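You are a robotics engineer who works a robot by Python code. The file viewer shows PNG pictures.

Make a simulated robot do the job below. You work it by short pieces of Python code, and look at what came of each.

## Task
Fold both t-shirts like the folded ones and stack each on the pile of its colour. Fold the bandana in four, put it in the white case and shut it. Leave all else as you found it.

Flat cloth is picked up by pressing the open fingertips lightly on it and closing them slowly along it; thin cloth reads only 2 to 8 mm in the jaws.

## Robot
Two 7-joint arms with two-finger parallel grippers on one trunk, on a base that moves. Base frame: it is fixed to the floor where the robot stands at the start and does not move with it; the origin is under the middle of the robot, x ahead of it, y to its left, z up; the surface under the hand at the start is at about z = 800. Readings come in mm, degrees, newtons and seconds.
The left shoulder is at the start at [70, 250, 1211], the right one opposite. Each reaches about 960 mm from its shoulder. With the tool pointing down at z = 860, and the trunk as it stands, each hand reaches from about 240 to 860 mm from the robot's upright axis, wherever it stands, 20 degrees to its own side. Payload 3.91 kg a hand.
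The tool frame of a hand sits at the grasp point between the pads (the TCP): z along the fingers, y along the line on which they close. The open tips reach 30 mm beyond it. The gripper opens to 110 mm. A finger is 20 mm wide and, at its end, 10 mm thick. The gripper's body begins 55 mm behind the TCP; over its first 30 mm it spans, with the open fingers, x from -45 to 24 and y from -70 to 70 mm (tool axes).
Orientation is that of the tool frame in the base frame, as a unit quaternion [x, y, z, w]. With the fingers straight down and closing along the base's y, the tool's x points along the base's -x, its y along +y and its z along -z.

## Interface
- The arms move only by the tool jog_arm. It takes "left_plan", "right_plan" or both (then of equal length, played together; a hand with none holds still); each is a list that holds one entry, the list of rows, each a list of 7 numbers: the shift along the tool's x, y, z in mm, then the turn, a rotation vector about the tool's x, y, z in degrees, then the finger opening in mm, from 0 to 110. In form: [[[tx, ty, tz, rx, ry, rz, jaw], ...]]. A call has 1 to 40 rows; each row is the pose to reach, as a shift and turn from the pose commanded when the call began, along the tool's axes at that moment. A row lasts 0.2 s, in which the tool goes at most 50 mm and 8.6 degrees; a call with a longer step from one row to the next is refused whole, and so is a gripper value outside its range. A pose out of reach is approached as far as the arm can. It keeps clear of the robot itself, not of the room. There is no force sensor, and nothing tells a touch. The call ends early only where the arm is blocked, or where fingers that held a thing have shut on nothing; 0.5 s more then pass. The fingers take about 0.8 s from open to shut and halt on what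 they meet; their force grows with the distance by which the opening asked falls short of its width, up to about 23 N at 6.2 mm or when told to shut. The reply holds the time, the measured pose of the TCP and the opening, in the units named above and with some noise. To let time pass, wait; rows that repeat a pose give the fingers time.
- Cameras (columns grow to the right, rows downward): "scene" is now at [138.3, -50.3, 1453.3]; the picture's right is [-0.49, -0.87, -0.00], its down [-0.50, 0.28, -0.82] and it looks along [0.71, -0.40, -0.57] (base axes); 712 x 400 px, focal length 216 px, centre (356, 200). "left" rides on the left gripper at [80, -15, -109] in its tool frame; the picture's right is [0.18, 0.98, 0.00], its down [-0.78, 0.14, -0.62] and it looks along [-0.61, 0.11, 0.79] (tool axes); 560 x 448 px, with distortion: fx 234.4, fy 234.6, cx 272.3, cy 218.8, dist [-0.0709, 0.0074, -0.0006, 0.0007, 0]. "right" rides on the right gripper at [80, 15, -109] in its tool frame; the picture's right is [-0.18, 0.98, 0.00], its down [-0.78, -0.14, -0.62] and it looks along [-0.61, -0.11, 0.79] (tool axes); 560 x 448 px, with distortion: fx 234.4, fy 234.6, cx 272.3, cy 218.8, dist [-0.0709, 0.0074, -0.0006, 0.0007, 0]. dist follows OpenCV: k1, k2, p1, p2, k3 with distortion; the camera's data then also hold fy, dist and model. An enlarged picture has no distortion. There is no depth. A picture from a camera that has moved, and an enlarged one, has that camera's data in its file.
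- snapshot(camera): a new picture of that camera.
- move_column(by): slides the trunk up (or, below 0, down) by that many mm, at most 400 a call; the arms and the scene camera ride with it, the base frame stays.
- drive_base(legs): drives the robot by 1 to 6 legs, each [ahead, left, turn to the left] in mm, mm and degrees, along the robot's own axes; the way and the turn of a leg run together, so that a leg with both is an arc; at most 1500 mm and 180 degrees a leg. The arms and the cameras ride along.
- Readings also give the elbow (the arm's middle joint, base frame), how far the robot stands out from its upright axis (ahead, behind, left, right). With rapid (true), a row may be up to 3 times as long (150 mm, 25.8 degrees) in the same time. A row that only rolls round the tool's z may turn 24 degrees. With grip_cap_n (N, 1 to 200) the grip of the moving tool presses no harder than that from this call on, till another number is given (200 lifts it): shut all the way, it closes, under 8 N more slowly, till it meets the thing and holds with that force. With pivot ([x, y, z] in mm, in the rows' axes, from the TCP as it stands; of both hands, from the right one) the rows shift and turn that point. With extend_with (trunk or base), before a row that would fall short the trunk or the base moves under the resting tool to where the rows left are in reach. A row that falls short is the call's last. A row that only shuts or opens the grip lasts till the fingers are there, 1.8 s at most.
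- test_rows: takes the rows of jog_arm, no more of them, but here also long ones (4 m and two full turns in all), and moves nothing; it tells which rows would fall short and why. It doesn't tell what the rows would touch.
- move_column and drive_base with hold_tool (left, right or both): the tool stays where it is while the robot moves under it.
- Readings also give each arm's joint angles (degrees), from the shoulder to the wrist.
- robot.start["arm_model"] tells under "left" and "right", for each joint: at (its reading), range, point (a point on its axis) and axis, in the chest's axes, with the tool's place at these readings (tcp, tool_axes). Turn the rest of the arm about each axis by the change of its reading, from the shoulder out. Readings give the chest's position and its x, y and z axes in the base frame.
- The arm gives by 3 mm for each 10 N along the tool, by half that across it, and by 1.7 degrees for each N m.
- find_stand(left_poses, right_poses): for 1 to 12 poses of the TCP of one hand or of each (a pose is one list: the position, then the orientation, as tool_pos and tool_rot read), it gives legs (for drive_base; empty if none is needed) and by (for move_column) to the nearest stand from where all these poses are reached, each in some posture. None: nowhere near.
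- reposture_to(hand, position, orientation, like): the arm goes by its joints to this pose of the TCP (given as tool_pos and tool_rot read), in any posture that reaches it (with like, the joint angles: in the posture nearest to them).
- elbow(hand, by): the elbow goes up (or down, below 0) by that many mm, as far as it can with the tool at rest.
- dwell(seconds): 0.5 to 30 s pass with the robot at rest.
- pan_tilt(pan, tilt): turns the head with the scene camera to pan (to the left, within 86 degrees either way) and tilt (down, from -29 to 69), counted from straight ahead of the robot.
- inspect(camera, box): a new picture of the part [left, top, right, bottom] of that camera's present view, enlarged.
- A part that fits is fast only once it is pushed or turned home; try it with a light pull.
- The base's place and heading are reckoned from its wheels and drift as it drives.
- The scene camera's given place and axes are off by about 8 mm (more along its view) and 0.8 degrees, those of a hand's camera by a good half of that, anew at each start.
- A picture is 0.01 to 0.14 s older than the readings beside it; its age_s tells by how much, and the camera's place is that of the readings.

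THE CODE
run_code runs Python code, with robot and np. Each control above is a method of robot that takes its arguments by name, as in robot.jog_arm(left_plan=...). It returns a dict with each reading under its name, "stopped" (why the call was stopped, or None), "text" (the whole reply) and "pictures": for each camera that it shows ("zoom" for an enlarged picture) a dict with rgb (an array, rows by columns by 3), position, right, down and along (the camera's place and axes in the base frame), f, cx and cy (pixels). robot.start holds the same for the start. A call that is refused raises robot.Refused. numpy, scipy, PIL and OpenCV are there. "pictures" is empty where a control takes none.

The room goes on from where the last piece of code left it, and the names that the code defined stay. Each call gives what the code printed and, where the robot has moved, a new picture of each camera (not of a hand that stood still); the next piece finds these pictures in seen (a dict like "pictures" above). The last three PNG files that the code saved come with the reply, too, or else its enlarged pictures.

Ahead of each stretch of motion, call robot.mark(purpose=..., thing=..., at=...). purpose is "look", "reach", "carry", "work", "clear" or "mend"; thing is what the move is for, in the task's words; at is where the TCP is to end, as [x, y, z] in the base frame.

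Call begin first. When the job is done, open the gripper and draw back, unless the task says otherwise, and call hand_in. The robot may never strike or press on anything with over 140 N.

Request:
begin()

```text
The code runs in /workdir/runs/start0.
t: 0.0
left_tool_pos: [500.3, -41.9, 1153.1]
left_tool_rot: [-0.002, 1.0, -0.002, 0.003]
left_opening: 110.0
left_joint angles: [106.1, 14.0, -88.4, 98.8, -74.1, 92.7, -94.3]
left_elbow: [447.1, 328.0, 1319.9]
right_tool_pos: [331.8, -496.4, 1189.6]
right_tool_rot: [0.002, 1.0, -0.001, -0.003]
right_opening: 110.0
right_joint angles: [45.7, 109.9, -25.6, 124.6, -66.1, 99.6, -155.1]
right_elbow: [-9.1, -628.9, 1312.9]
trunk travel left (down, up): [-646.0, 294.0]
robot x, y, heading: [-1.6, -1.0, -0.1]
stands out: [540.0, 290.0, 380.0, 710.0]
chest position: [3.4, -2.2, 1210.6]
chest axes: [[1.0, 0.0, -0.0028], [0.0, 1.0, 0.0018], [0.0028, -0.0018, 1.0]]
head pan, tilt: [-29.5, 34.7]
at 0 s; pictures: scene, right, left
```

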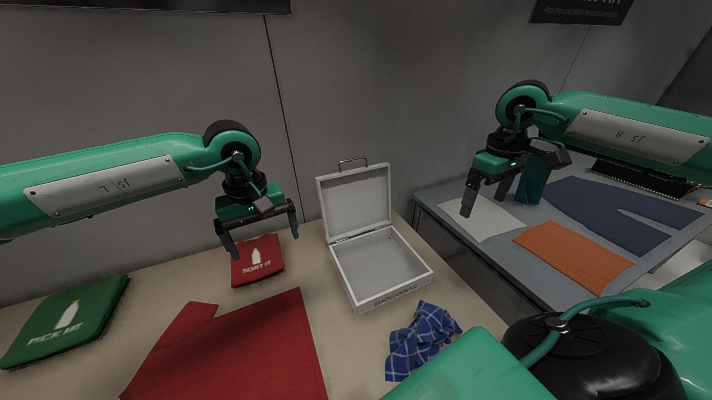

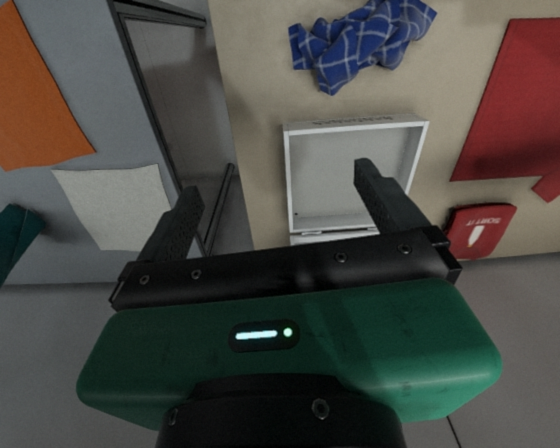

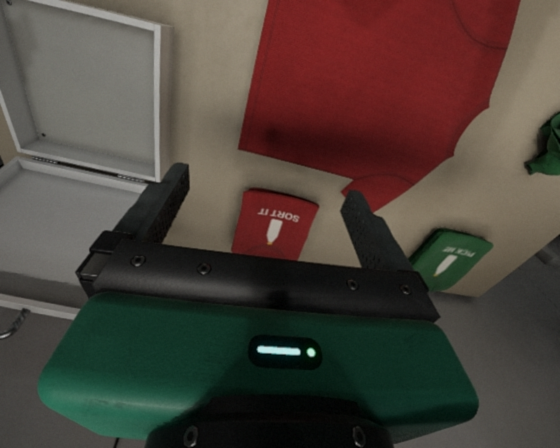

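```python
import numpy as np, json
from PIL import Image
print(robot.start.keys())
print(robot.start['arm_model'])
print({k:(v if k!='rgb' else v.shape) for k,v in robot.start['pictures']['scene'].items()})
robot.mark(purpose="look", thing="table with t-shirts", at=[500,-42,1153])
r=robot.pan_tilt(pan=15, tilt=50)
print(r['text'])
```

```text
dict_keys(['stopped', 'text', 't', 'left_tool_pos', 'left_tool_rot', 'left_opening', 'left_joint angles', 'left_elbow', 'right_tool_pos', 'right_tool_rot', 'right_opening', 'right_joint angles', 'right_elbow', 'trunk travel left (down, up)', 'robot x, y, heading', 'stands out', 'chest position', 'chest axes', 'head pan, tilt', 'pictures', 'arm_model'])
{'left': {'at': [106.07, 14.03, -88.36, 98.84, -74.13, 92.68, -94.34], 'range': [[-66.0, 170.0], [-23.0, 147.0], [-147.0, 147.0], [2.0, 144.0], [-164.0, 164.0], [-115.0, 115.0], [-172.0, 172.0]], 'point': [[66.6, 176.6, 0.2], [66.6, 252.2, 0.1], [178.4, 281.3, 32.6], [443.7, 329.9, 110.3], [472.2, 213.9, 122.4], [492.0, -36.6, 136.0], [492.5, -36.9, 81.0]], 'axis': [[0.0, -1.0, 0.0018], [-0.2796, 0.0017, 0.9601], [-0.9315, -0.2429, -0.2708], [0.2861, -0.0295, -0.9577], [-0.0788, 0.9954, -0.0542], [0.9968, 0.0794, 0.0098], [-0.0103, 0.0067, 0.9999]], 'slides': [False, False, False, False, False, False, False], 'tcp': [493.9, -37.8, -53.9], 'tool_axes': [[-0.9999, -0.0038, -0.0103], [-0.0037, 1.0, -0.0067], [0.0103, -0.0067, -0.9999]]}, 'right': {'at': [45.71, 109.93, -25.6, 124.57, -66.09, 99.59, -155.13], 'range': [[-66.0, 170.0], [-23.0, 147.0], [-147.0, 147.0], [2.0, 144.0], [-164.0, 164.0], [-115.0, 115.0], [-172.0, 172.0]], 'point': [[66.6, -172.2, 0.8], [66.6, -247.8, 1.0], [37.3, -360.6, 29.6], [-12.8, -626.6, 103.8], [99.6, -594.9, 131.4], [325.1, -491.2, 172.9], [325.1, -491.4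, 117.9]], 'axis': [[0.0, -1.0, 0.0018], [-0.6962, -0.0013, -0.7178], [-0.2447, -0.9397, 0.239], [-0.3077, 0.309, 0.8999], [0.896, 0.4125, 0.1647], [-0.4175, 0.9087, -0.0043], [0.0001, -0.0047, -1.0]], 'slides': [False, False, False, False, False, False, False], 'tcp': [325.1, -492.1, -17.1], 'tool_axes': [[-1.0, 0.0034, -0.0002], [0.0034, 1.0, -0.0047], [0.0001, -0.0047, -1.0]]}}
{'position': array([ 138.3,  -50.3, 1453.3]), 'right': array([-4.923e-01, -8.704e-01, -2.000e-04]), 'down': array([-0.4981,  0.2819, -0.82  ]), 'along': array([ 0.7139, -0.4036, -0.5723]), 'f': 215.7, 'cx': 356.0, 'cy': 200.0, 'age_s': 0.045, 'rgb': (400, 712, 3)}
t: 1.5
left_tool_pos: [500.6, -41.9, 1153.3]
left_tool_rot: [-0.002, 1.0, -0.001, 0.002]
left_opening: 110.0
left_joint angles: [106.1, 14.0, -88.4, 98.7, -74.1, 92.8, -94.4]
left_elbow: [446.9, 326.9, 1319.9]
right_tool_pos: [332.0, -496.6, 1189.4]
right_tool_rot: [0.002, 1.0, 0.0, -0.004]
right_opening: 110.0
right_joint angles: [45.7, 109.9, -25.6, 124.5, -66.1, 99.6, -155.2]
right_elbow: [-9.1, -628.9, 1312.9]
trunk travel left (down, up): [-646.0, 294.0]
robot x, y, heading: [-1.6, -1.0, -0.1]
stands out: [540.0, 290.0, 380.0, 710.0]
chest position: [3.4, -2.1, 1210.6]
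chest axes: [[1.0, 0.0, -0.0028], [0.0, 1.0, 0.0018], [0.0028, -0.0018, 1.0]]
head pan, tilt: [14.9, 50.0]
at 2 s; pictures: scene
```

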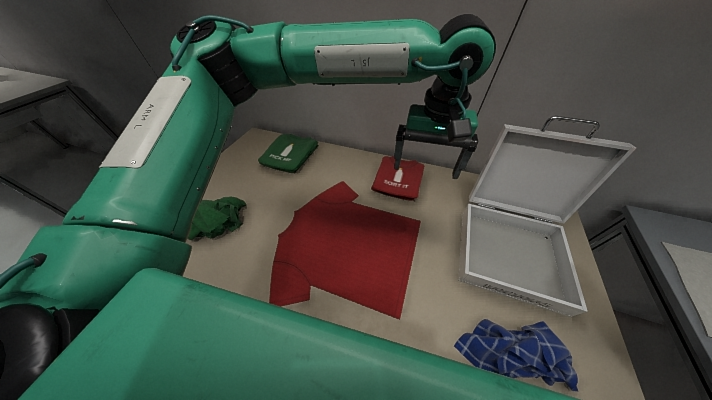

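```python
import os,pickle
print(os.getcwd())
S0=seen['scene']
def save(p,n):
    Image.fromarray(p['rgb']).save(n)
def info(p): print({k:(np.round(v,4) if k!='rgb' else v.shape) for k,v in p.items() if k!='model'})
info(S0)
Z={}
for n,b in dict(red=[250,160,450,330],piles=[240,115,440,215],green=[170,175,270,255]).items():
    r=robot.inspect(camera='scene',box=b); Z[n]=r['pictures']['zoom']; info(Z[n]); save(Z[n],n+'.png')
```

```text
/workdir/runs/start0
{'position': array([ 134.9,   19. , 1429.3]), 'right': array([ 0.2576, -0.9662, -0.0024]), 'down': array([-0.7417, -0.1961, -0.6414]), 'along': array([ 0.6193,  0.1671, -0.7672]), 'f': np.float64(215.7), 'cx': np.float64(356.0), 'cy': np.float64(200.0), 'age_s': np.float64(0.038), 'rgb': (400, 712, 3)}
{'position': array([ 134.9,   19. , 1429.3]), 'right': array([ 0.2576, -0.9662, -0.0024]), 'down': array([-0.7417, -0.1961, -0.6414]), 'along': array([ 0.6193,  0.1671, -0.7672]), 'f': np.float64(507.5), 'cx': np.float64(370.1), 'cy': np.float64(94.1), 'age_s': np.float64(0.038), 'rgb': (400, 712, 3)}
{'position': array([ 134.9,   19. , 1429.3]), 'right': array([ 0.2576, -0.9662, -0.0024]), 'down': array([-0.7417, -0.1961, -0.6414]), 'along': array([ 0.6193,  0.1671, -0.7672]), 'f': np.float64(767.9), 'cx': np.float64(413.0), 'cy': np.float64(324.6), 'age_s': np.float64(0.038), 'rgb': (400, 712, 3)}
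{'position': array([ 134.9,   19. , 1429.3]), 'right': array([ 0.2576, -0.9662, -0.0024]), 'down': array([-0.7417, -0.1961, -0.6414]), 'along': array([ 0.6193,  0.1671, -0.7672]), 'f': np.float64(1078.5), 'cx': np.float64(1036.0), 'cy': np.float64(125.0), 'age_s': np.float64(0.038), 'rgb': (400, 712, 3)}
at 2 s; pictures: red.png, piles.png, green.png
```

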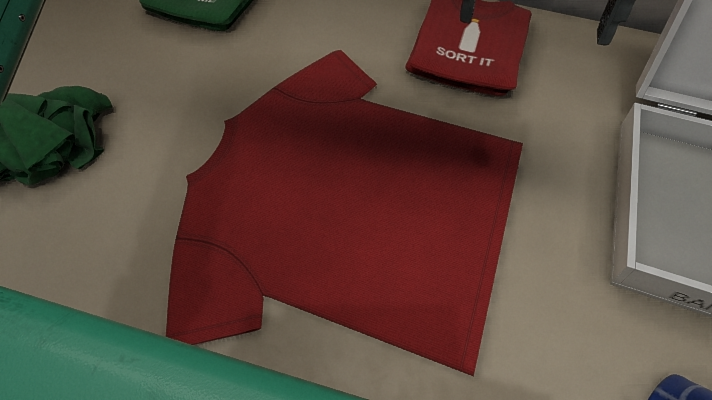

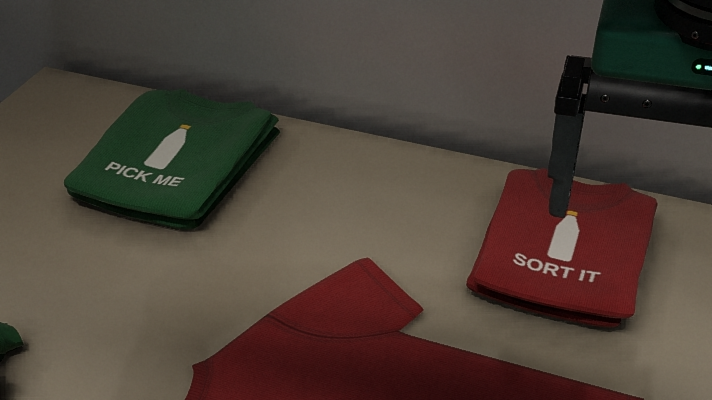

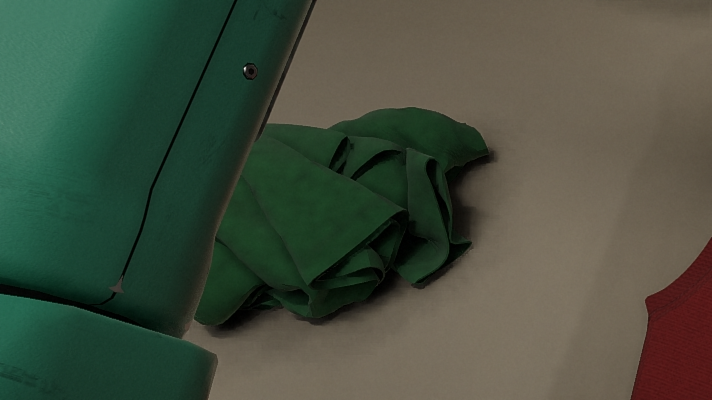

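```python
import cv2
def ray(p,u,v):
    x=(u-p['cx'])/p['f']; y=(v-p['cy'])/p.get('fy',p['f'])
    if p.get('dist') is not None:
        K=np.array([[p['f'],0,p['cx']],[0,p.get('fy',p['f']),p['cy']],[0,0,1]])
        x,y=cv2.undistortPoints(np.array([[[u,v]]],float),K,np.array(p['dist'],float))[0,0]
    d=p['along']+x*p['right']+y*p['down']
    return d/np.linalg.norm(d)
def hit(p,u,v,z=800):
    d=ray(p,u,v); return p['position']+d*(z-p['position'][2])/d[2]
def proj(p,P):
    P=np.asarray(P,float)-p['position']
    a=P@p['along']; x=(P@p['right'])/a; y=(P@p['down'])/a
    if p.get('dist') is not None:
        k1,k2,p1,p2,k3=p['dist']; r2=x*x+y*y
        s=1+k1*r2+k2*r2**2+k3*r2**3
        x,y=x*s+2*p1*x*y+p2*(r2+2*x*x), y*s+p1*(r2+2*y*y)+2*p2*x*y
    u=p['cx']+p['f']*x; v=p['cy']+p.get('fy',p['f'])*y
    u=np.where(a>0,u,-1e4)
    return np.stack([u,v],-1)
def ortho(p,xr,yr,z=800,s=1.0,name=None,grid=50,gain=1.6):
    # image: up = +x, left = +y
    H=int((xr[1]-xr[0])*s); W=int((yr[1]-yr[0])*s)
    X=xr[1]-(np.arange(H)+.5)/s; Y=yr[1]-(np.arange(W)+.5)/s
    P=np.stack(np.broadcast_arrays(X[:,None],Y[None,:],np.full((1,1),z,float)),-1)
    uv=proj(p,P).astype(np.float32)
    im=cv2.remap(p['rgb'],uv[...,0],uv[...,1],cv2.INTER_CUBIC)
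    im=np.clip(255*(im/255.)**(1/gain),0,255).astype(np.uint8)
    raw=im.copy()
    if grid:
        ov=im.copy()
        for x in range(int(np.ceil(xr[0]/grid))*grid,int(xr[1])+1,grid):
            r=int((xr[1]-x)*s); cv2.line(ov,(0,r),(W,r),(255,255,0),1)
        for y in range(int(np.ceil(yr[0]/grid))*grid,int(yr[1])+1,grid):
            c=int((yr[1]-y)*s); cv2.line(ov,(c,0),(c,H),(255,255,0),1)
        im=cv2.addWeighted(ov,0.25,im,0.75,0)
        for x in range(int(np.ceil(xr[0]/grid))*grid,int(xr[1])+1,grid):
            cv2.putText(im,str(x),(1,int((xr[1]-x)*s)-2),0,0.38,(255,255,0),1)
        for y in range(int(np.ceil(yr[0]/grid))*grid,int(yr[1])+1,grid):
            cv2.putText(im,str(y),(int((yr[1]-y)*s)+2,11),0,0.38,(255,255,0),1)
    if name: Image.fromarray(im).save(name)
    return raw
ortho(S0,(100,950),(-700,900),s=0.8,name='o.png')
ortho(Z['red'],(200,800),(-150,450),s=1.5,name='o2.png')
print(robot.start['pictures']['left'].keys())
ortho(robot.start['pictures']['left'],(200,900),(-500,650),s=1,name='o3.png');
```

```text
dict_keys(['position', 'right', 'down', 'along', 'f', 'cx', 'cy', 'fy', 'dist', 'model', 'age_s', 'rgb'])
at 2 s; pictures: o.png, o2.png, o3.png
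```

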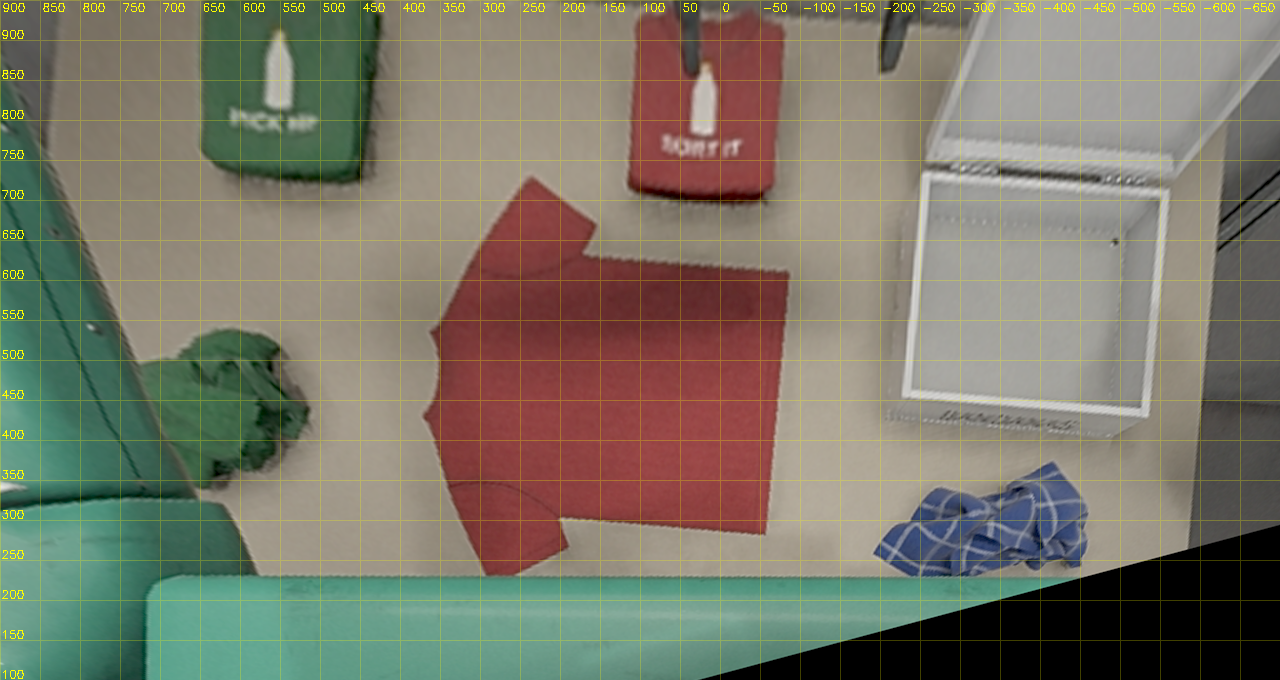

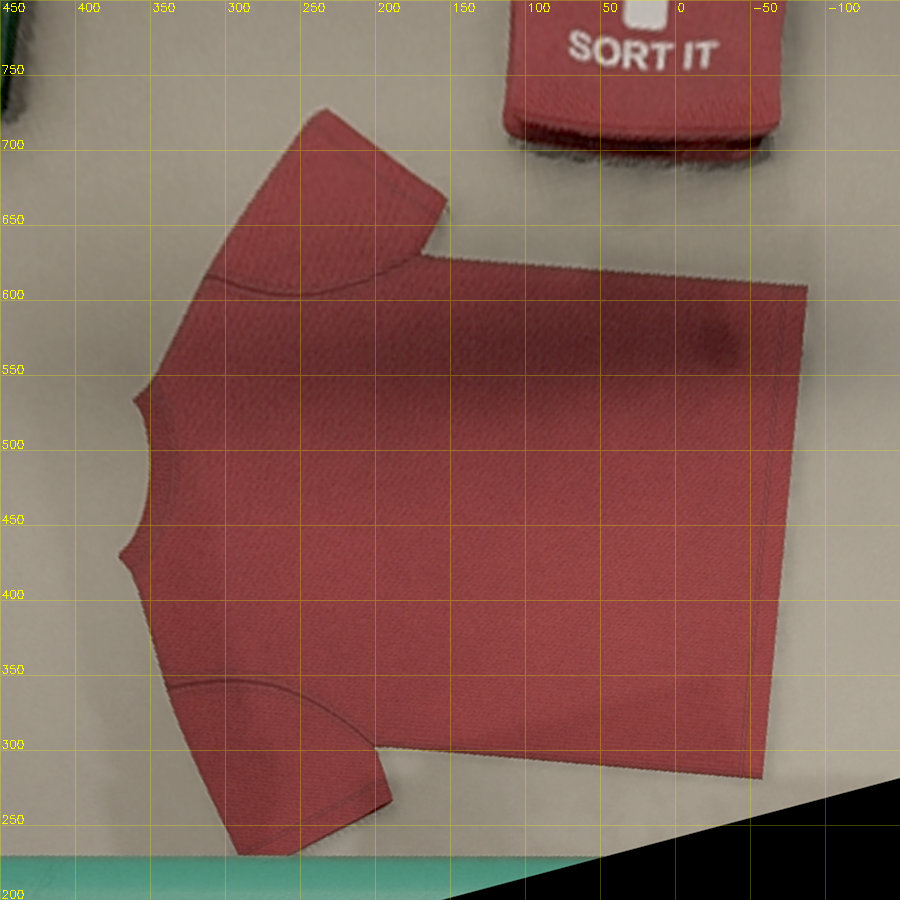

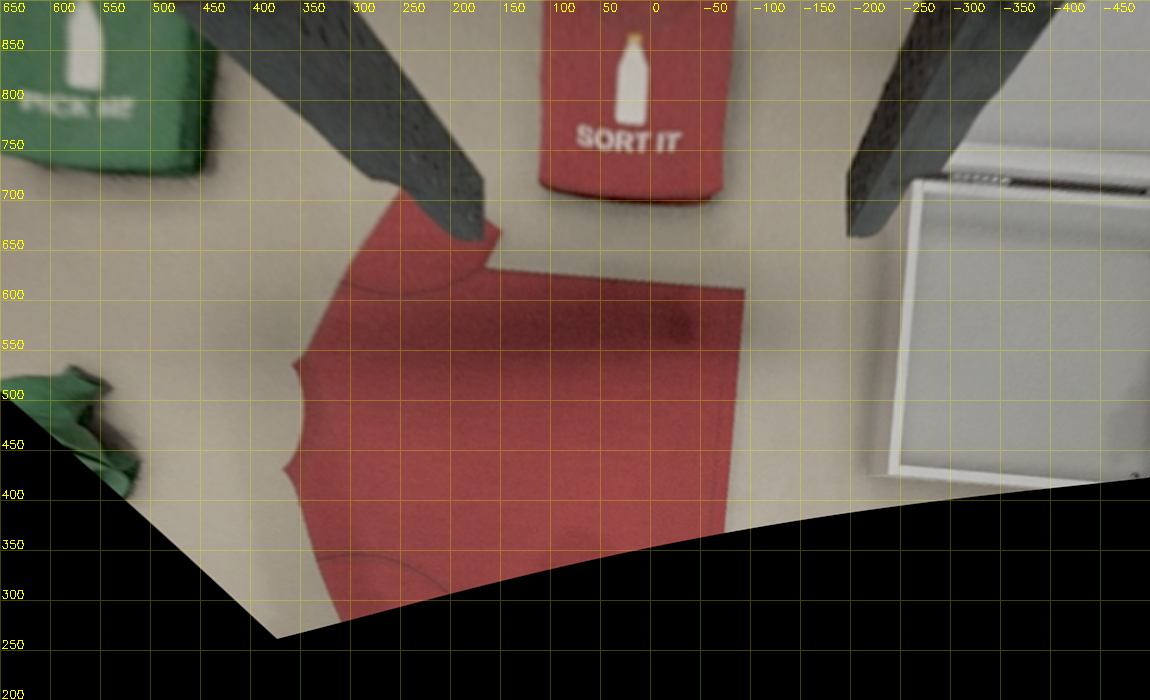

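```python
def bright(p,n,g=1.8,k=1):
    im=np.clip(255*(p['rgb']/255.)**(1/g),0,255).astype(np.uint8)
    if k!=1: im=cv2.resize(im,None,fx=k,fy=k,interpolation=cv2.INTER_CUBIC)
    Image.fromarray(im).save(n)
def zoom(cam,b,n=None,g=1.8,k=1):
    p=robot.inspect(camera=cam,box=[int(x) for x in b])['pictures']['zoom']
    if n: bright(p,n,g,k)
    return p
Z['rp']=zoom('scene',[355,150,445,205],'a.png',k=1.5)
Z['gp']=zoom('scene',[245,128,335,180],'b.png',k=1.5)
Z['rpl']=zoom('left',[220,175,330,265],'c.png',k=1.5)
```

```text
at 2 s; pictures: a.png, b.png, c.png
```

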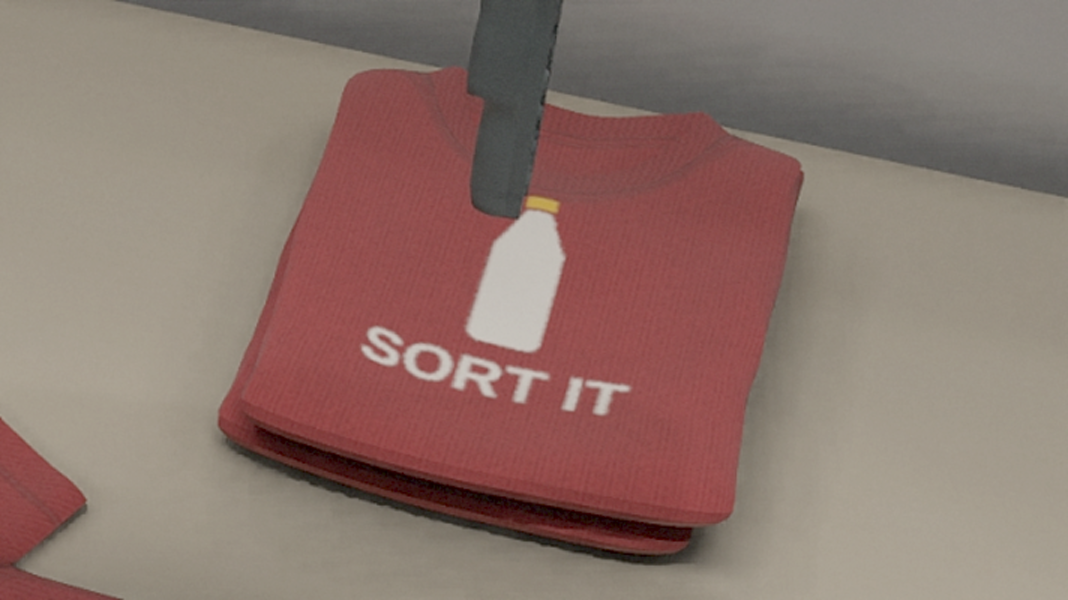

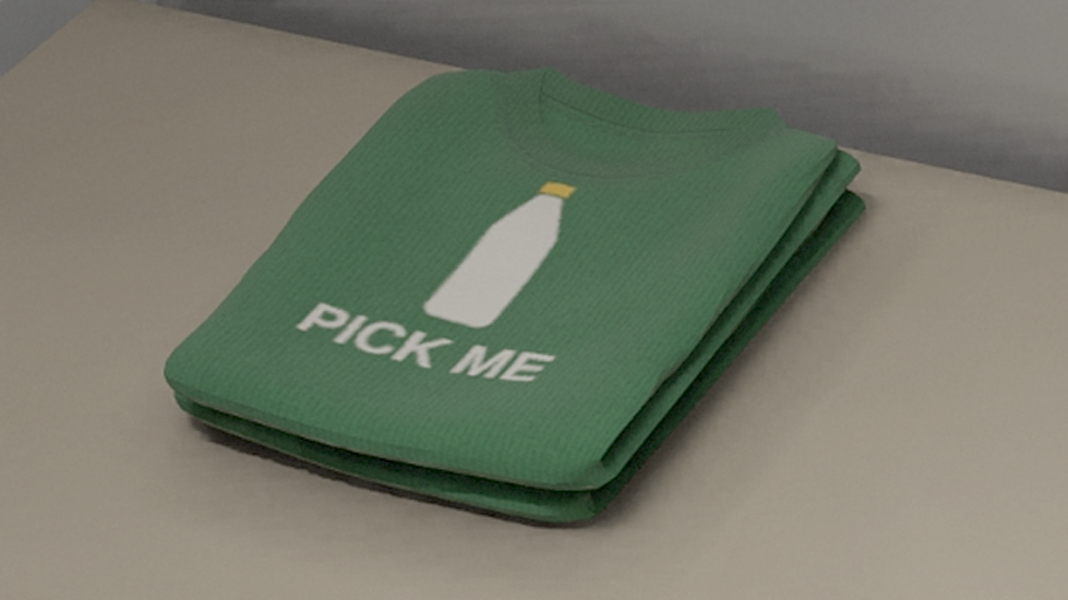

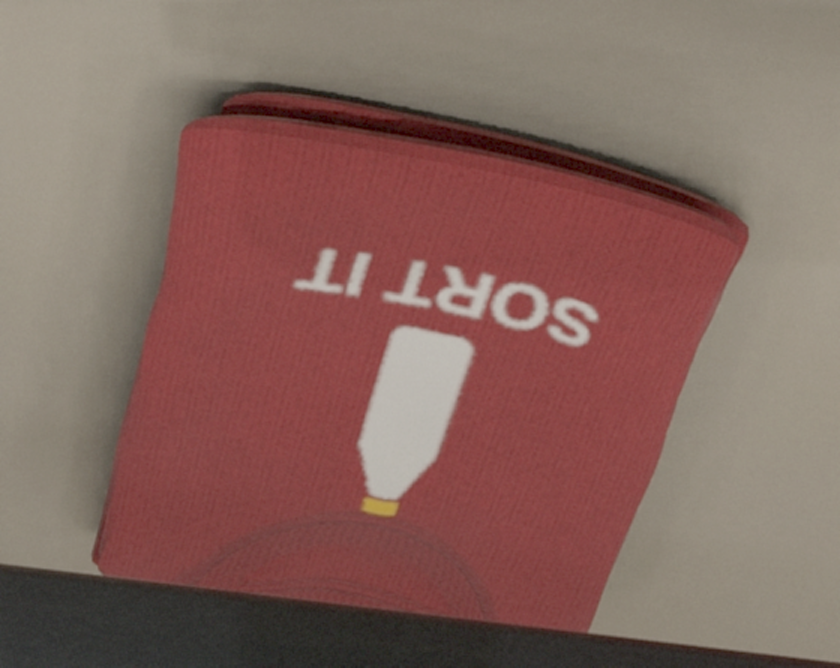

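```python
def tri(*obs):
    A=np.zeros((3,3));b=np.zeros(3);L=[]
    for p,u,v in obs:
        d=ray(p,u,v);M=np.eye(3)-np.outer(d,d);A+=M;b+=M@p['position'];L.append((M,p['position']))
    X=np.linalg.solve(A,b)
    return np.round(X,1),[round(float(np.linalg.norm(M@(X-o))),1) for M,o in L]
np.set_printoptions(suppress=True,precision=1,linewidth=160)
a=Z['rp'];c=Z['rpl']
print('cap',tri((a,542/1.5,205/1.5),(c,380/1.5,507/1.5)))
print('T',tri((a,602/1.5,414/1.5),(c,331/1.5,250/1.5)))
print('cornerR',tri((a,728/1.5,518/1.5),(c,186/1.5,124/1.5)))
print('cornerL',tri((a,240/1.5,408/1.5),(c,745/1.5,240/1.5)))
L0=robot.start['pictures']['left'];R0=robot.start['pictures']['right'];S00=robot.start['pictures']['scene']
print('hem far corner',tri((Z['red'],522,143),(L0,238.5,149.5)))
print('hem far corner',tri((Z['red'],522,143),(R0,449.5,180.5)))
print('hem near corner',tri((Z['red'],474.5,375.5),(R0,510.5,18.5)))
ortho(a,(620,950),(-120,170),z=830,s=2.5,name='a.png',grid=20)
ortho(Z['gp'],(620,980),(380,700),z=830,s=2.5,name='b.png',grid=20)
Z['case']=zoom('scene',[440,105,660,330],'c.png',k=2)
```

```text
cap (array([852.6,  15. , 809.3]), [0.9, 0.9])
T (array([738.7, -20.4, 816. ]), [0.1, 0.1])
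cornerR (array([704. , -69.5, 811.8]), [1.5, 1.5])
cornerL (array([708.2, 105.5, 818.1]), [1.3, 1.3])
hem far corner (array([617.9, -91.9, 787.3]), [1.9, 1.9])
hem far corner (array([606.1, -89.3, 790. ]), [8.3, 8.3])
hem near corner (array([276. , -61.1, 796.5]), [5.9, 5.9])
at 2 s; pictures: a.png, b.png, c.png
```

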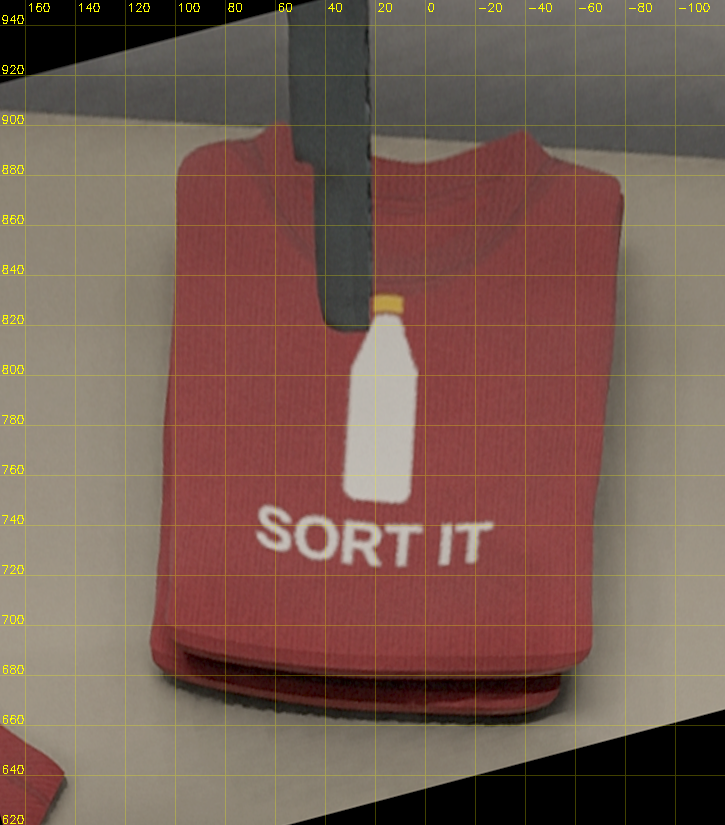

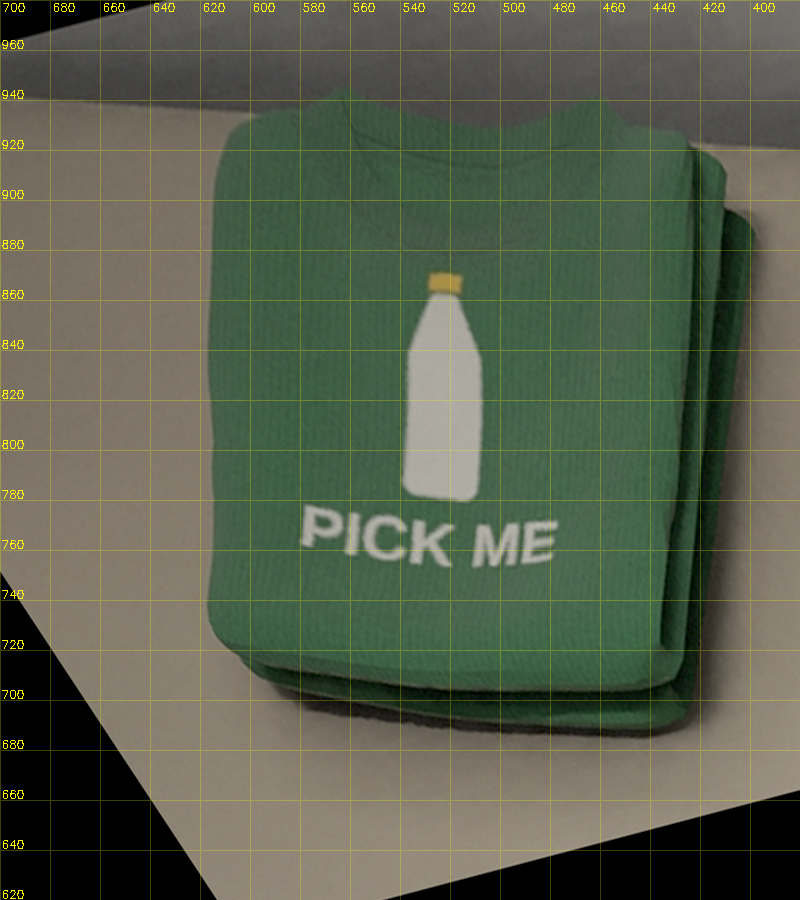

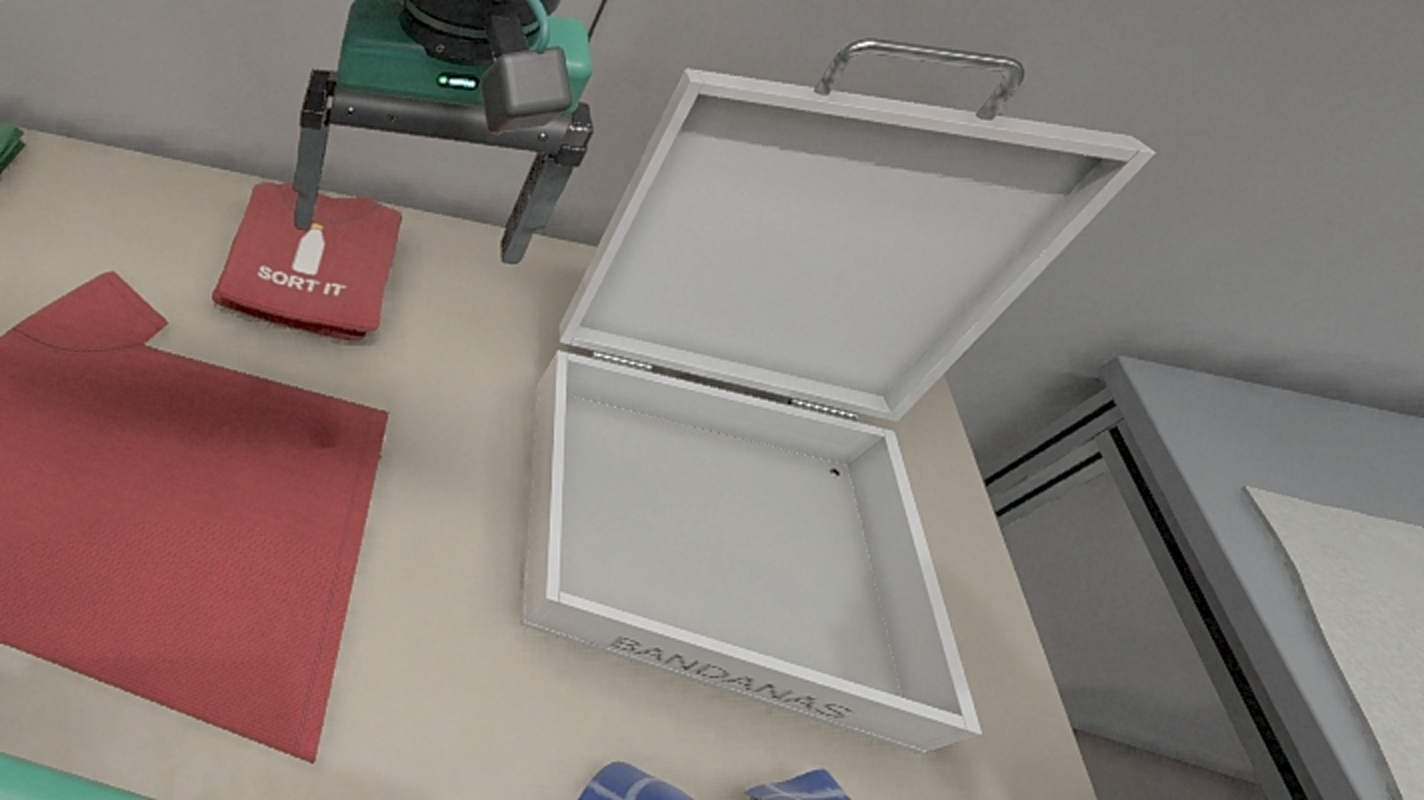

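```python
from scipy.spatial.transform import Rotation as Rot
from scipy.interpolate import PchipInterpolator, CubicSpline
RD=np.diag([-1.,1,-1])
def Rm(yaw,tx=0,ty=0):
    return Rot.from_euler('z',yaw,degrees=True).as_matrix()@RD@Rot.from_euler('XY',[tx,ty],degrees=True).as_matrix()
def pose(s):   # state: fingertip x,y,z, yaw, tx, ty, jaw -> TCP pose
    R=Rm(*s[3:6]); return np.array(s[:3],float)-30*R[:,2],R
def state_of(p,R,jaw,yaw_near=0):
    # R = Rz(yaw) RD Rx Ry
    M=RD@R   # = Rz(-yaw) Rx Ry
    e=Rot.from_matrix(M).as_euler('ZXY',degrees=True)
    yaw=-e[0]; yaw+=360*np.round((yaw_near-yaw)/360)
    return np.r_[p+30*R[:,2],yaw,e[1],e[2],jaw]
LAST=dict(r)
def meas(h,r=None):
    r=r or LAST
    return state_of(np.array(r[h+'_tool_pos'],float),Rot.from_quat(r[h+'_tool_rot']).as_matrix(),r[h+'_opening'],ST[h][3] if h in ST else 0)
ST={}
LAST=dict(robot.start)
for h in('left','right'): ST[h]=meas(h)
print(ST)
def rows_for(h,states,s0=None):
    p0,R0=pose(ST[h] if s0 is None else s0); out=[]
    for s in states:
        p,R=pose(s)
        out.append([float(v) for v in np.r_[R0.T@(p-p0),Rot.from_matrix(R0.T@R).as_rotvec(degrees=True),np.clip(s[6],0,110)]])
    return out
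def steps(states):
    P=[pose(s) for s in states]
    d=[np.linalg.norm(b[0]-a[0]) for a,b in zip(P,P[1:])]
    g=[np.degrees(Rot.from_matrix(a[1].T@b[1]).magnitude()) for a,b in zip(P,P[1:])]
    return np.array(d),np.array(g)
def ease(n,e=0.25):
    t=np.arange(1,n+1)/n
    if e<=0: return t
    v=1/(1-e)
    return np.where(t<e,v*t*t/(2*e),np.where(t>1-e,1-v*(1-t)**2/(2*e),v*(t-e/2)))
def curve(keys,v=44,w=7.8,e=0.2,n=None,start=None):
    """keys: dict hand -> list of via states (same count); smooth path through them, equal rows for both hands"""
    K={h:np.array([(start or ST)[h]]+[np.array(k,float) for k in ks]) for h,ks in keys.items()}
    c=0
    for h in K:
        d=np.linalg.norm(np.diff(K[h][:,:3],axis=0),axis=1); g=np.linalg.norm(np.diff(K[h][:,3:6],axis=0),axis=1)
        c=np.maximum(c,np.maximum(np.maximum(d/v,g/w),0.3))
    u=np.r_[0,np.cumsum(c)]; T=u[-1]; u=u/T
    F={h:PchipInterpolator(u,K[h]) for h in K}
    # re-time by arc cost
    uu=np.linspace(0,1,201); cc=0
    for h in K:
        d,g=steps(F[h](uu)); cc=np.maximum(cc,np.maximum(d/v,g/w))
    cc=np.maximum(cc,0.2*cc.mean()+1e-6); s=np.r_[0,np.cumsum(cc)]
    if n is None: n=max(2,int(np.ceil(s[-1]/(1-e))))
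    t=np.interp(ease(n,e),s/s[-1],uu)
    return {h:F[h](t) for h in K}
def cat(*ps):
    return {h:np.vstack([p[h] for p in ps]) for h in ps[0]}
def ends(p): return {h:p[h][-1] for h in p}
def test(p):
    n=len(next(iter(p.values()))); idx=np.unique(np.linspace(0,n-1,min(n,40)).round().astype(int))
    r=robot.test_rows(**{h+'_plan':[rows_for(h,p[h][idx])] for h in p}); print(n,'rows:',r['text'][:900]); return r
def show(r=None):
    r=r or LAST
    for h in('left','right'):
        m=meas(h,r); print(h,'tip',m,'err',(m-ST[h])[:6],'J',np.round(r[h+'_joint angles']).astype(int).tolist(),'elb',np.round(r[h+'_elbow']).astype(int).tolist())
    print('t',r['t'],'base',r['robot x, y, heading'],'chest',r['chest position'],'stopped',r['stopped'])
def run(p,quiet=False,**kw):
    global LAST
    n=len(next(iter(p.values()))); k=int(np.ceil(n/40)); b=np.linspace(0,n,k+1).round().astype(int)
    for i,j in zip(b,b[1:]):
        r=robot.jog_arm(**{h+'_plan':[rows_for(h,p[h][i:j])] for h in p},**kw); LAST=r
        for h in p: ST[h]=np.array(p[h][j-1],float)
        if r['stopped']:
            print('STOPPED',r['text']); 
            for h in p:
                jw=ST[h][6]; ST[h]=meas(h); ST[h][6]=jw
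            return r
    if not quiet: show(r)
    return r
def mark(purpose,thing,s):
    robot.mark(purpose=purpose,thing=thing,at=[float(round(x,1)) for x in pose(s)[0]])
# red shirt frame
zr=Z['red']
pts=dict(hf=(522,143),hn=(474.5,375.5),af=(361,98),an=(263,294),sf1=(340,50),sf2=(377,85),sn2=(261,328),nf=(224,121),nn=(187,176),sn1=(166,335))
PR={k:hit(zr,*v) for k,v in pts.items()}
O=(PR['hf']+PR['hn'])[:2]/2; A=(PR['nf']+PR['nn'])[:2]/2-O; A/=np.linalg.norm(A); C=np.array([A[1],-A[0]])
for k,v in PR.items(): print(k,v,(v[:2]-O)@C,(v[:2]-O)@A)
def W(c,a): return O+c*C+a*A
ang=np.degrees(np.arctan2(C[1],C[0])); print(O,ang)
gl=W(228,322); gr=W(140,28)
p=curve({'left':[[620,150,1000,55,0,0,70],[*gl,860,90+ang,0,0,40]],'right':[[470,-200,1030,-55,0,0,70],[*gr,860,-90+ang,0,0,40]]})
test(p);
```

```text
{'left': array([ 500.5,  -42. , 1123.1,    0.2,    0.2,   -0.3,  110. ]), 'right': array([ 331.6, -496.5, 1159.6,   -0.2,    0.1,    0.3,  110. ])}
hf [608.9 -87.9 800. ] 164.48240212925754 -0.7617740918163993
hn [281.1 -59.7 800. ] -164.48240212925748 0.7617740918164047
af [631.3 168.1 800. ] 165.95583621750808 256.23280327190884
an [303.3 200.4 800. ] -163.53192665182067 261.71040585347924
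sf1 [726.3 232.6 800. ] 255.42441467019148 328.26569712582665
sf2 [664.6 150.1 800. ] 200.63102134680508 241.0474611403426
sn2 [266.5 187.5 800. ] -199.21182018608837 245.8936538928915
nf [532.5 360.9 800. ] 51.886193812437035 440.3255942574613
nn [429.1 369.2 800. ] -51.886193812437035 440.2200446309247
sn1 [231.1 290.9 800. ] -242.89276528764785 346.06392033874954
[445.  -73.8] -4.666668947960931
18 rows: right hand would fall short: row 13, 14, 15, 16, 17, 18 (row 13: joint 1, 2 at its end (1 is at the shoulder); short by 22.0 mm and 3.0 degrees; another posture of the arm reaches the last pose; with extend_with the robot looks for a place from which the rows are in reach)
at 2 s; pictures: scene
```

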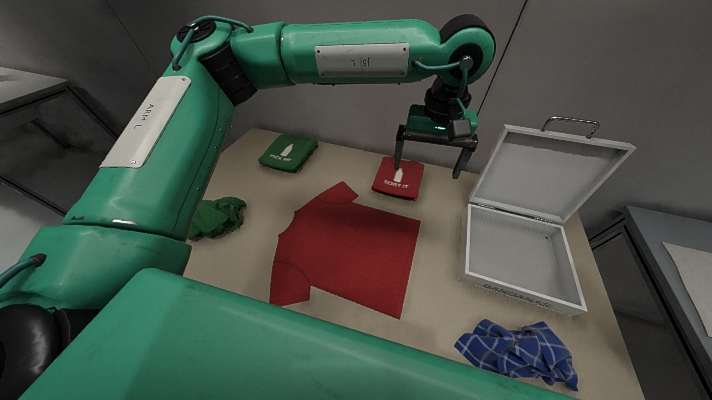

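```python
from scipy.optimize import least_squares
AM=robot.start['arm_model']
def fk(h,q,chest=None,Rc=None,pts=False):
    m=AM[h]; R=np.eye(3); t=np.zeros(3); P=[]
    for i in range(7):
        a=np.array(m['axis'][i]); a=a/np.linalg.norm(a); p=np.array(m['point'][i])
        P.append(R@p+t)
        Ri=Rot.from_rotvec(a*np.radians(q[i]-m['at'][i])).as_matrix()
        t=t+R@(p-Ri@p); R=R@Ri
    chest=np.array(LAST['chest position']) if chest is None else np.array(chest)
    Rc=np.array(LAST['chest axes']).T if Rc is None else Rc
    p=Rc@(R@np.array(m['tcp'])+t)+chest; Rt=Rc@R@np.array(m['tool_axes']).T
    if pts: return p,Rt,np.array([Rc@x+chest for x in P])
    return p,Rt
def ik(h,s,q0,chest=None,wq=0.02,elbz=None):
    p,R=pose(s); rg=np.array(AM[h]['range'])
    def f(q):
        a,B,P=fk(h,q,chest,pts=True)
        e=np.r_[a-p,3*Rot.from_matrix(R.T@B).as_rotvec(degrees=True),wq*(q-q0)]
        if elbz is not None: e=np.r_[e,0.2*(P[3][2]-elbz)]
        return e
    o=least_squares(f,np.clip(q0,rg[:,0]+1,rg[:,1]-1),bounds=(rg[:,0],rg[:,1]))
    return o.x,np.linalg.norm(o.fun[:6]),fk(h,o.x,chest,pts=True)[2][3]
sR=np.array([*gr,860,-90+ang,0,0,40])
for ez in (1250,1150,1080,1020):
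    print(ez,ik('right',sR,np.array([80,20,-60,80,-60,70,-60.]),elbz=ez))
for ez in (1250,1150,1080,1020):
    print(ez,ik('right',np.array([*W(-140,28),800,-90+ang,0,0,40]),np.array([80,20,-60,80,-60,70,-60.]),elbz=ez))
for ez in (1250,1150,1080,1020):
    print(ez,ik('left',np.array([*W(-228,322),800,90+ang,0,0,40]),np.array([80,20,-60,80,-60,70,-60.]),elbz=ez))
print(fk('right',LAST['right_joint angles'],pts=True))
# other paths
for via in ([480,-380,1000,-55,0,0,70],[400,-300,950,-55,0,0,70],[560,-250,1080,-55,0,0,70]):
    test(curve({'right':[via,sR]}))
```

```text
1250 (array([  97.3,   18.2, -120.1,   91.4,  -82.9,   62.3,  -15.8]), np.float64(0.014078409758791995), array([ 453.5, -358.4, 1249.9]))
1150 (array([ 81. ,  23.4, -97.2,  91.4, -98.6,  79.5, -16. ]), np.float64(0.013366711930662368), array([ 440.1, -390.2, 1150. ]))
1080 (array([  69.1,   23.2,  -80.9,   91.4, -109.1,   91. ,  -18.8]), np.float64(0.012499940405581155), array([ 421.9, -389.1, 1080.1]))
1020 (array([  58.8,   20.4,  -66.5,   91.4, -119.4,  100.8,  -23.3]), np.float64(0.011898606474102106), array([ 400.3, -371.8, 1020.1]))
1250 (array([  97.5,    6. , -133. ,  128.2, -112.8,   52.8,   41.6]), np.float64(0.04435334162336082), array([ 467.6, -277.4, 1249.7]))
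1150 (array([  82.4,   16.9, -119.2,  128.2, -116.4,   70.8,   32.3]), np.float64(0.03288622827328148), array([ 453. , -349.8, 1149.9]))
1080 (array([  70.7,   21.8, -108.3,  128.2, -120.1,   82.2,   26.1]), np.float64(0.02833675839963524), array([ 425. , -380.9, 1079.9]))
1020 (array([  59.6,   24.2,  -97.9,  128.2, -124.3,   91.7,   20.1]), np.float64(0.02527959672788578), array([ 390.4, -395.7, 1020. ]))
1250 (array([  94.5,   56.3, -147. ,  144. , -132.4,   58.9,    3. ]), np.float64(14.82193522661632), array([ 301.7,  576.7, 1212.3]))
1150 (array([  73.1,   66.5, -122.1,  144. , -131.5,   70.1,   -8. ]), np.float64(14.751632677737433), array([ 234.6,  609.9, 1149.8]))
1080 (array([  33.7,   69.3,  -78.8,  144. , -132.2,   82. ,  -18.9]), np.float64(14.767312319611923), array([ 161.7,  617.2, 1080.1]))
1020 (array([   5.2,   63.3,  -46.9,  144. , -134.7,   91.9,  -28.3]), np.float64(14.764241364405201), array([ 101. ,  600.8, 1020.2]))
(array([ 328.4, -494.1, 1191.5]), array([[-1.,  0., -0.],
       [ 0.,  1., -0.],
       [ 0., -0., -1.]]), array([[  70. , -174.4, 1210.9],
       [  70. , -250. , 1211. ],
       [  40.8, -362.9, 1239.4],
       [  -8.9, -629.1, 1313.2],
       [ 103.5, -597.3, 1340.5],
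       [ 329.1, -493.5, 1381.5],
       [ 328.9, -493.6, 1326.5]]))
20 rows: every row is in reach
18 rows: right hand would fall short: row 14, 15, 16, 17, 18 (row 14: the arm would meet the other arm; short by 25.0 mm and 3.0 degrees; another posture of the arm reaches the last pose; with extend_with the robot looks for a place from which the rows are in reach)
19 rows: right hand would fall short: row 14, 15, 16, 17, 18, 19 (row 14: joint 1, 2 at its end (1 is at the shoulder); short by 41.0 mm and 5.0 degrees; another posture of the arm reaches the last pose; with extend_with the robot looks for a place from which the rows are in reach)
at 2 s; pictures: scene
```

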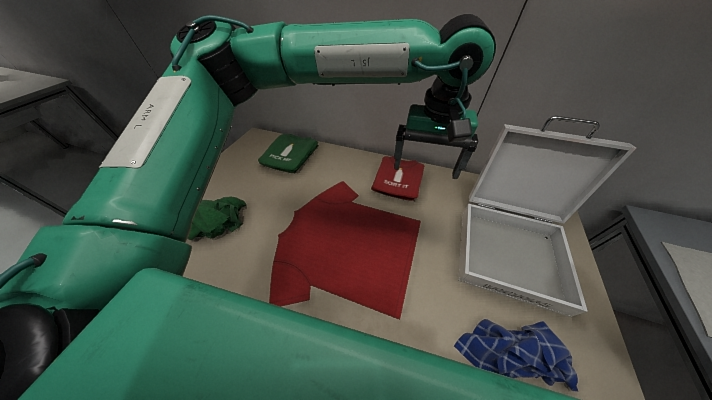

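```python
def resync(r):
    global LAST
    LAST=r
    for h in('left','right'):
        jw=ST[h][6]; ST[h]=meas(h); ST[h][6]=jw
mark('reach','red t-shirt',[*gl,860,90+ang,0,0,40])
r=robot.move_column(by=60); resync(r); show()
for via in ([480,-380,1040,-45,0,0,80],[480,-400,1000,-45,0,0,80]):
    p=curve({'left':[[600,120,1070,40,0,0,80],[660,200,950,70,0,0,55],[*gl,865,90+ang,0,0,40]],'right':[via,[560,-170,945,-80,0,0,55],[*gr,865,-90+ang,0,0,40]]})
    test(p)
```

```text
left tip [ 500.6  -41.7 1182.8    0.2    0.1   -0.2  110. ] err [0. 0. 0. 0. 0. 0.] J [106, 14, -88, 99, -74, 93, -94] elb [447, 328, 1380]
right tip [ 331.7 -496.4 1218.9   -0.2    0.     0.5  110. ] err [0. 0. 0. 0. 0. 0.] J [46, 110, -26, 124, -66, 100, -155] elb [-9, -629, 1374]
t 2.8 base [-1.6, -1.0, -0.1] chest [3.5, -2.0, 1270.1] stopped None
19 rows: every row is in reach
20 rows: every row is in reach
at 3 s; pictures: scene, right, left
```

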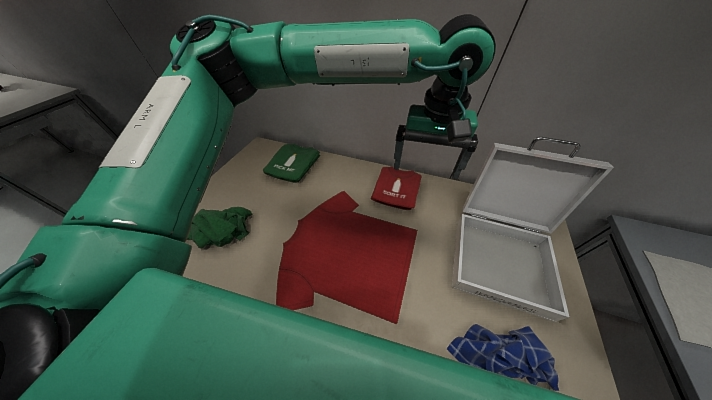

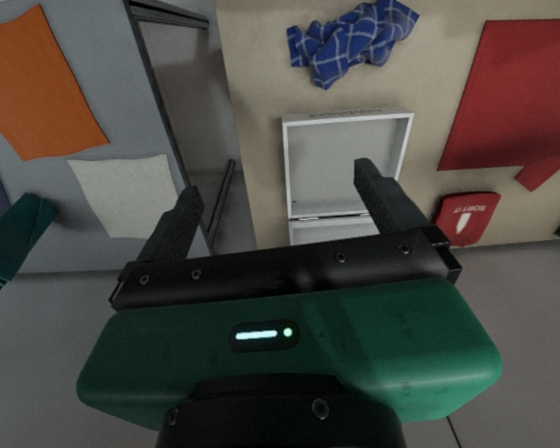

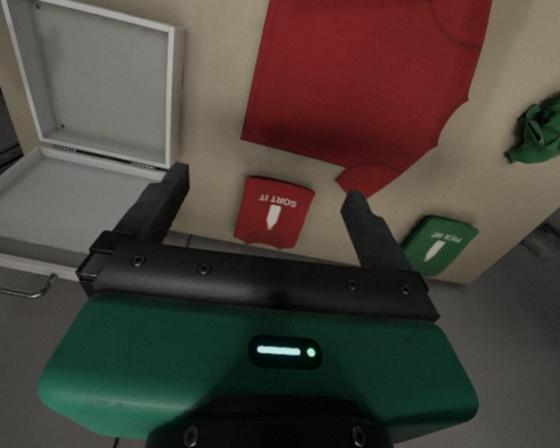

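```python
S1=dict(seen)
mark('reach','red t-shirt',[*gl,865,90+ang,0,0,40])
p=curve({'left':[[600,120,1070,40,0,0,80],[660,200,950,70,0,0,55],[*gl,865,90+ang,0,0,40]],'right':[[480,-380,1040,-45,0,0,80],[560,-170,945,-80,0,0,55],[*gr,865,-90+ang,0,0,40]]})
run(p);
```

```text
left tip [698.  228.1 866.5  85.4   0.    0.2  39. ] err [-0.5 -0.5  1.5  0.   0.   0.2] J [82, 31, -104, 71, -91, 70, -54] elb [417, 441, 1215]
right tip [586.3 -56.8 866.5 -94.8  -0.2  -0.3  39. ] err [-0.5  0.5  1.5 -0.1 -0.2 -0.3] J [55, 20, -68, 89, -123, 96, -24] elb [388, -371, 1059]
t 8.0 base [-1.6, -1.0, -0.1] chest [5.7, 0.7, 1270.3] stopped None
at 8 s; pictures: scene, right, left
```

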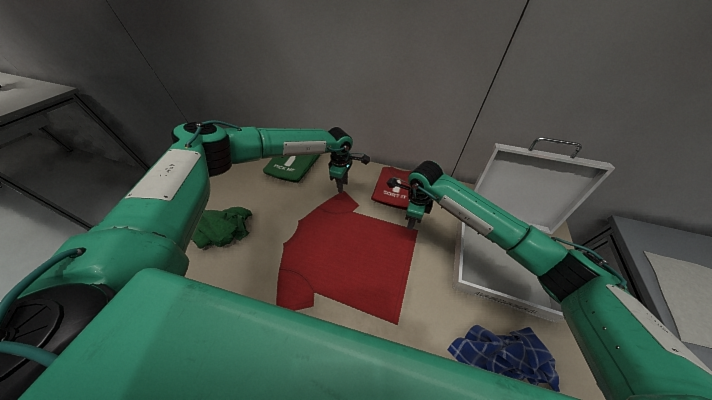

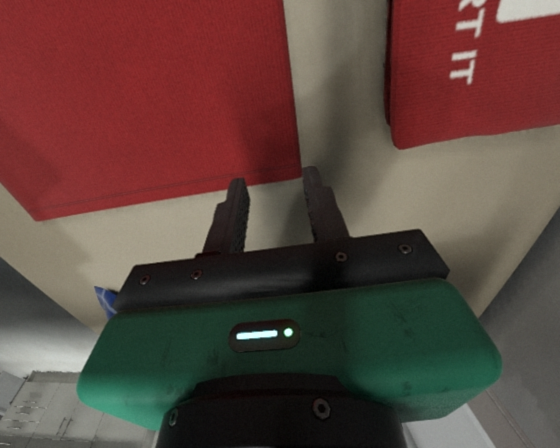

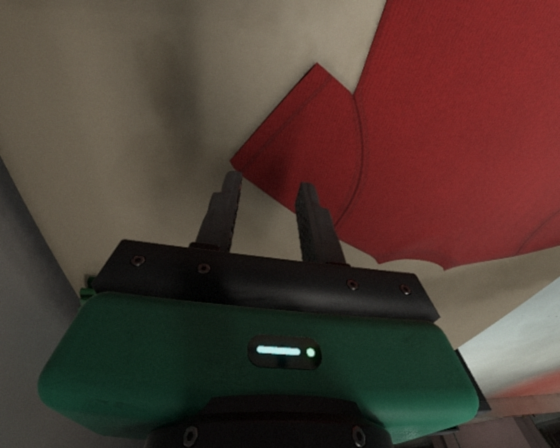

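```python
S2=dict(seen)
def finger_pts(h,r=None):
    r=r or LAST
    p=np.array(r[h+'_tool_pos']);R=Rot.from_quat(r[h+'_tool_rot']).as_matrix();o=r[h+'_opening']/2
    return np.array([p+R@np.array([x,s*y,30]) for s in(-1,1) for x,y in((10,o),(10,o+10),(-10,o+10),(-10,o))])
def draw(p,P,n,k=2,g=1.6,col=(0,255,255)):
    im=np.clip(255*(p['rgb']/255.)**(1/g),0,255).astype(np.uint8)
    im=cv2.resize(im,None,fx=k,fy=k,interpolation=cv2.INTER_CUBIC)
    for u,v in proj(p,P): cv2.circle(im,(int((u+.5)*k),int((v+.5)*k)),2,col,-1)
    Image.fromarray(im).save(n)
zl=zoom('left',[200,50,400,230]); zr2=zoom('right',[200,120,340,230])
draw(zl,np.vstack([finger_pts('left'),[PR['sf1'],PR['sf2'],PR['af']]]),'a.png')
draw(zr2,np.vstack([finger_pts('right'),[PR['hf']]]),'b.png')
print('sleeve',tri((S2['left'],230.5,161),(S1['left'],368,197)), hit(S2['left'],230.5,161))
print('sleeve2',tri((S2['left'],317.5,63),(S1['left'],335.5,179.5)), hit(S2['left'],317.5,63))
print('armpit',tri((S2['left'],354,95),(S1['left'],346,168.5)),hit(S2['left'],354,95))
print('hem',tri((S2['right'],302,177),(S1['right'],437.5,170)),hit(S2['right'],302,177))
print('hemn',tri((S2['right'],36,221),(S1['right'],486,20)),hit(S2['right'],36,221))
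```

```text
sleeve (array([743.7, 287. , 725.9]), [10.1, 10.1]) [735.4 242.2 800. ]
sleeve2 (array([670.6, 154.4, 795.4]), [2.4, 2.4]) [670.2 156.3 800. ]
armpit (array([636.6, 171.7, 795.2]), [4.2, 4.2]) [636.4 175.  800. ]
hem (array([601.3, -92.9, 791.2]), [5.3, 5.3]) [606. -91. 800.]
hemn (array([271.5, -64.2, 792.5]), [4.0, 4.0]) [288.2 -63.1 800. ]
at 8 s; pictures: a.png, b.png
```

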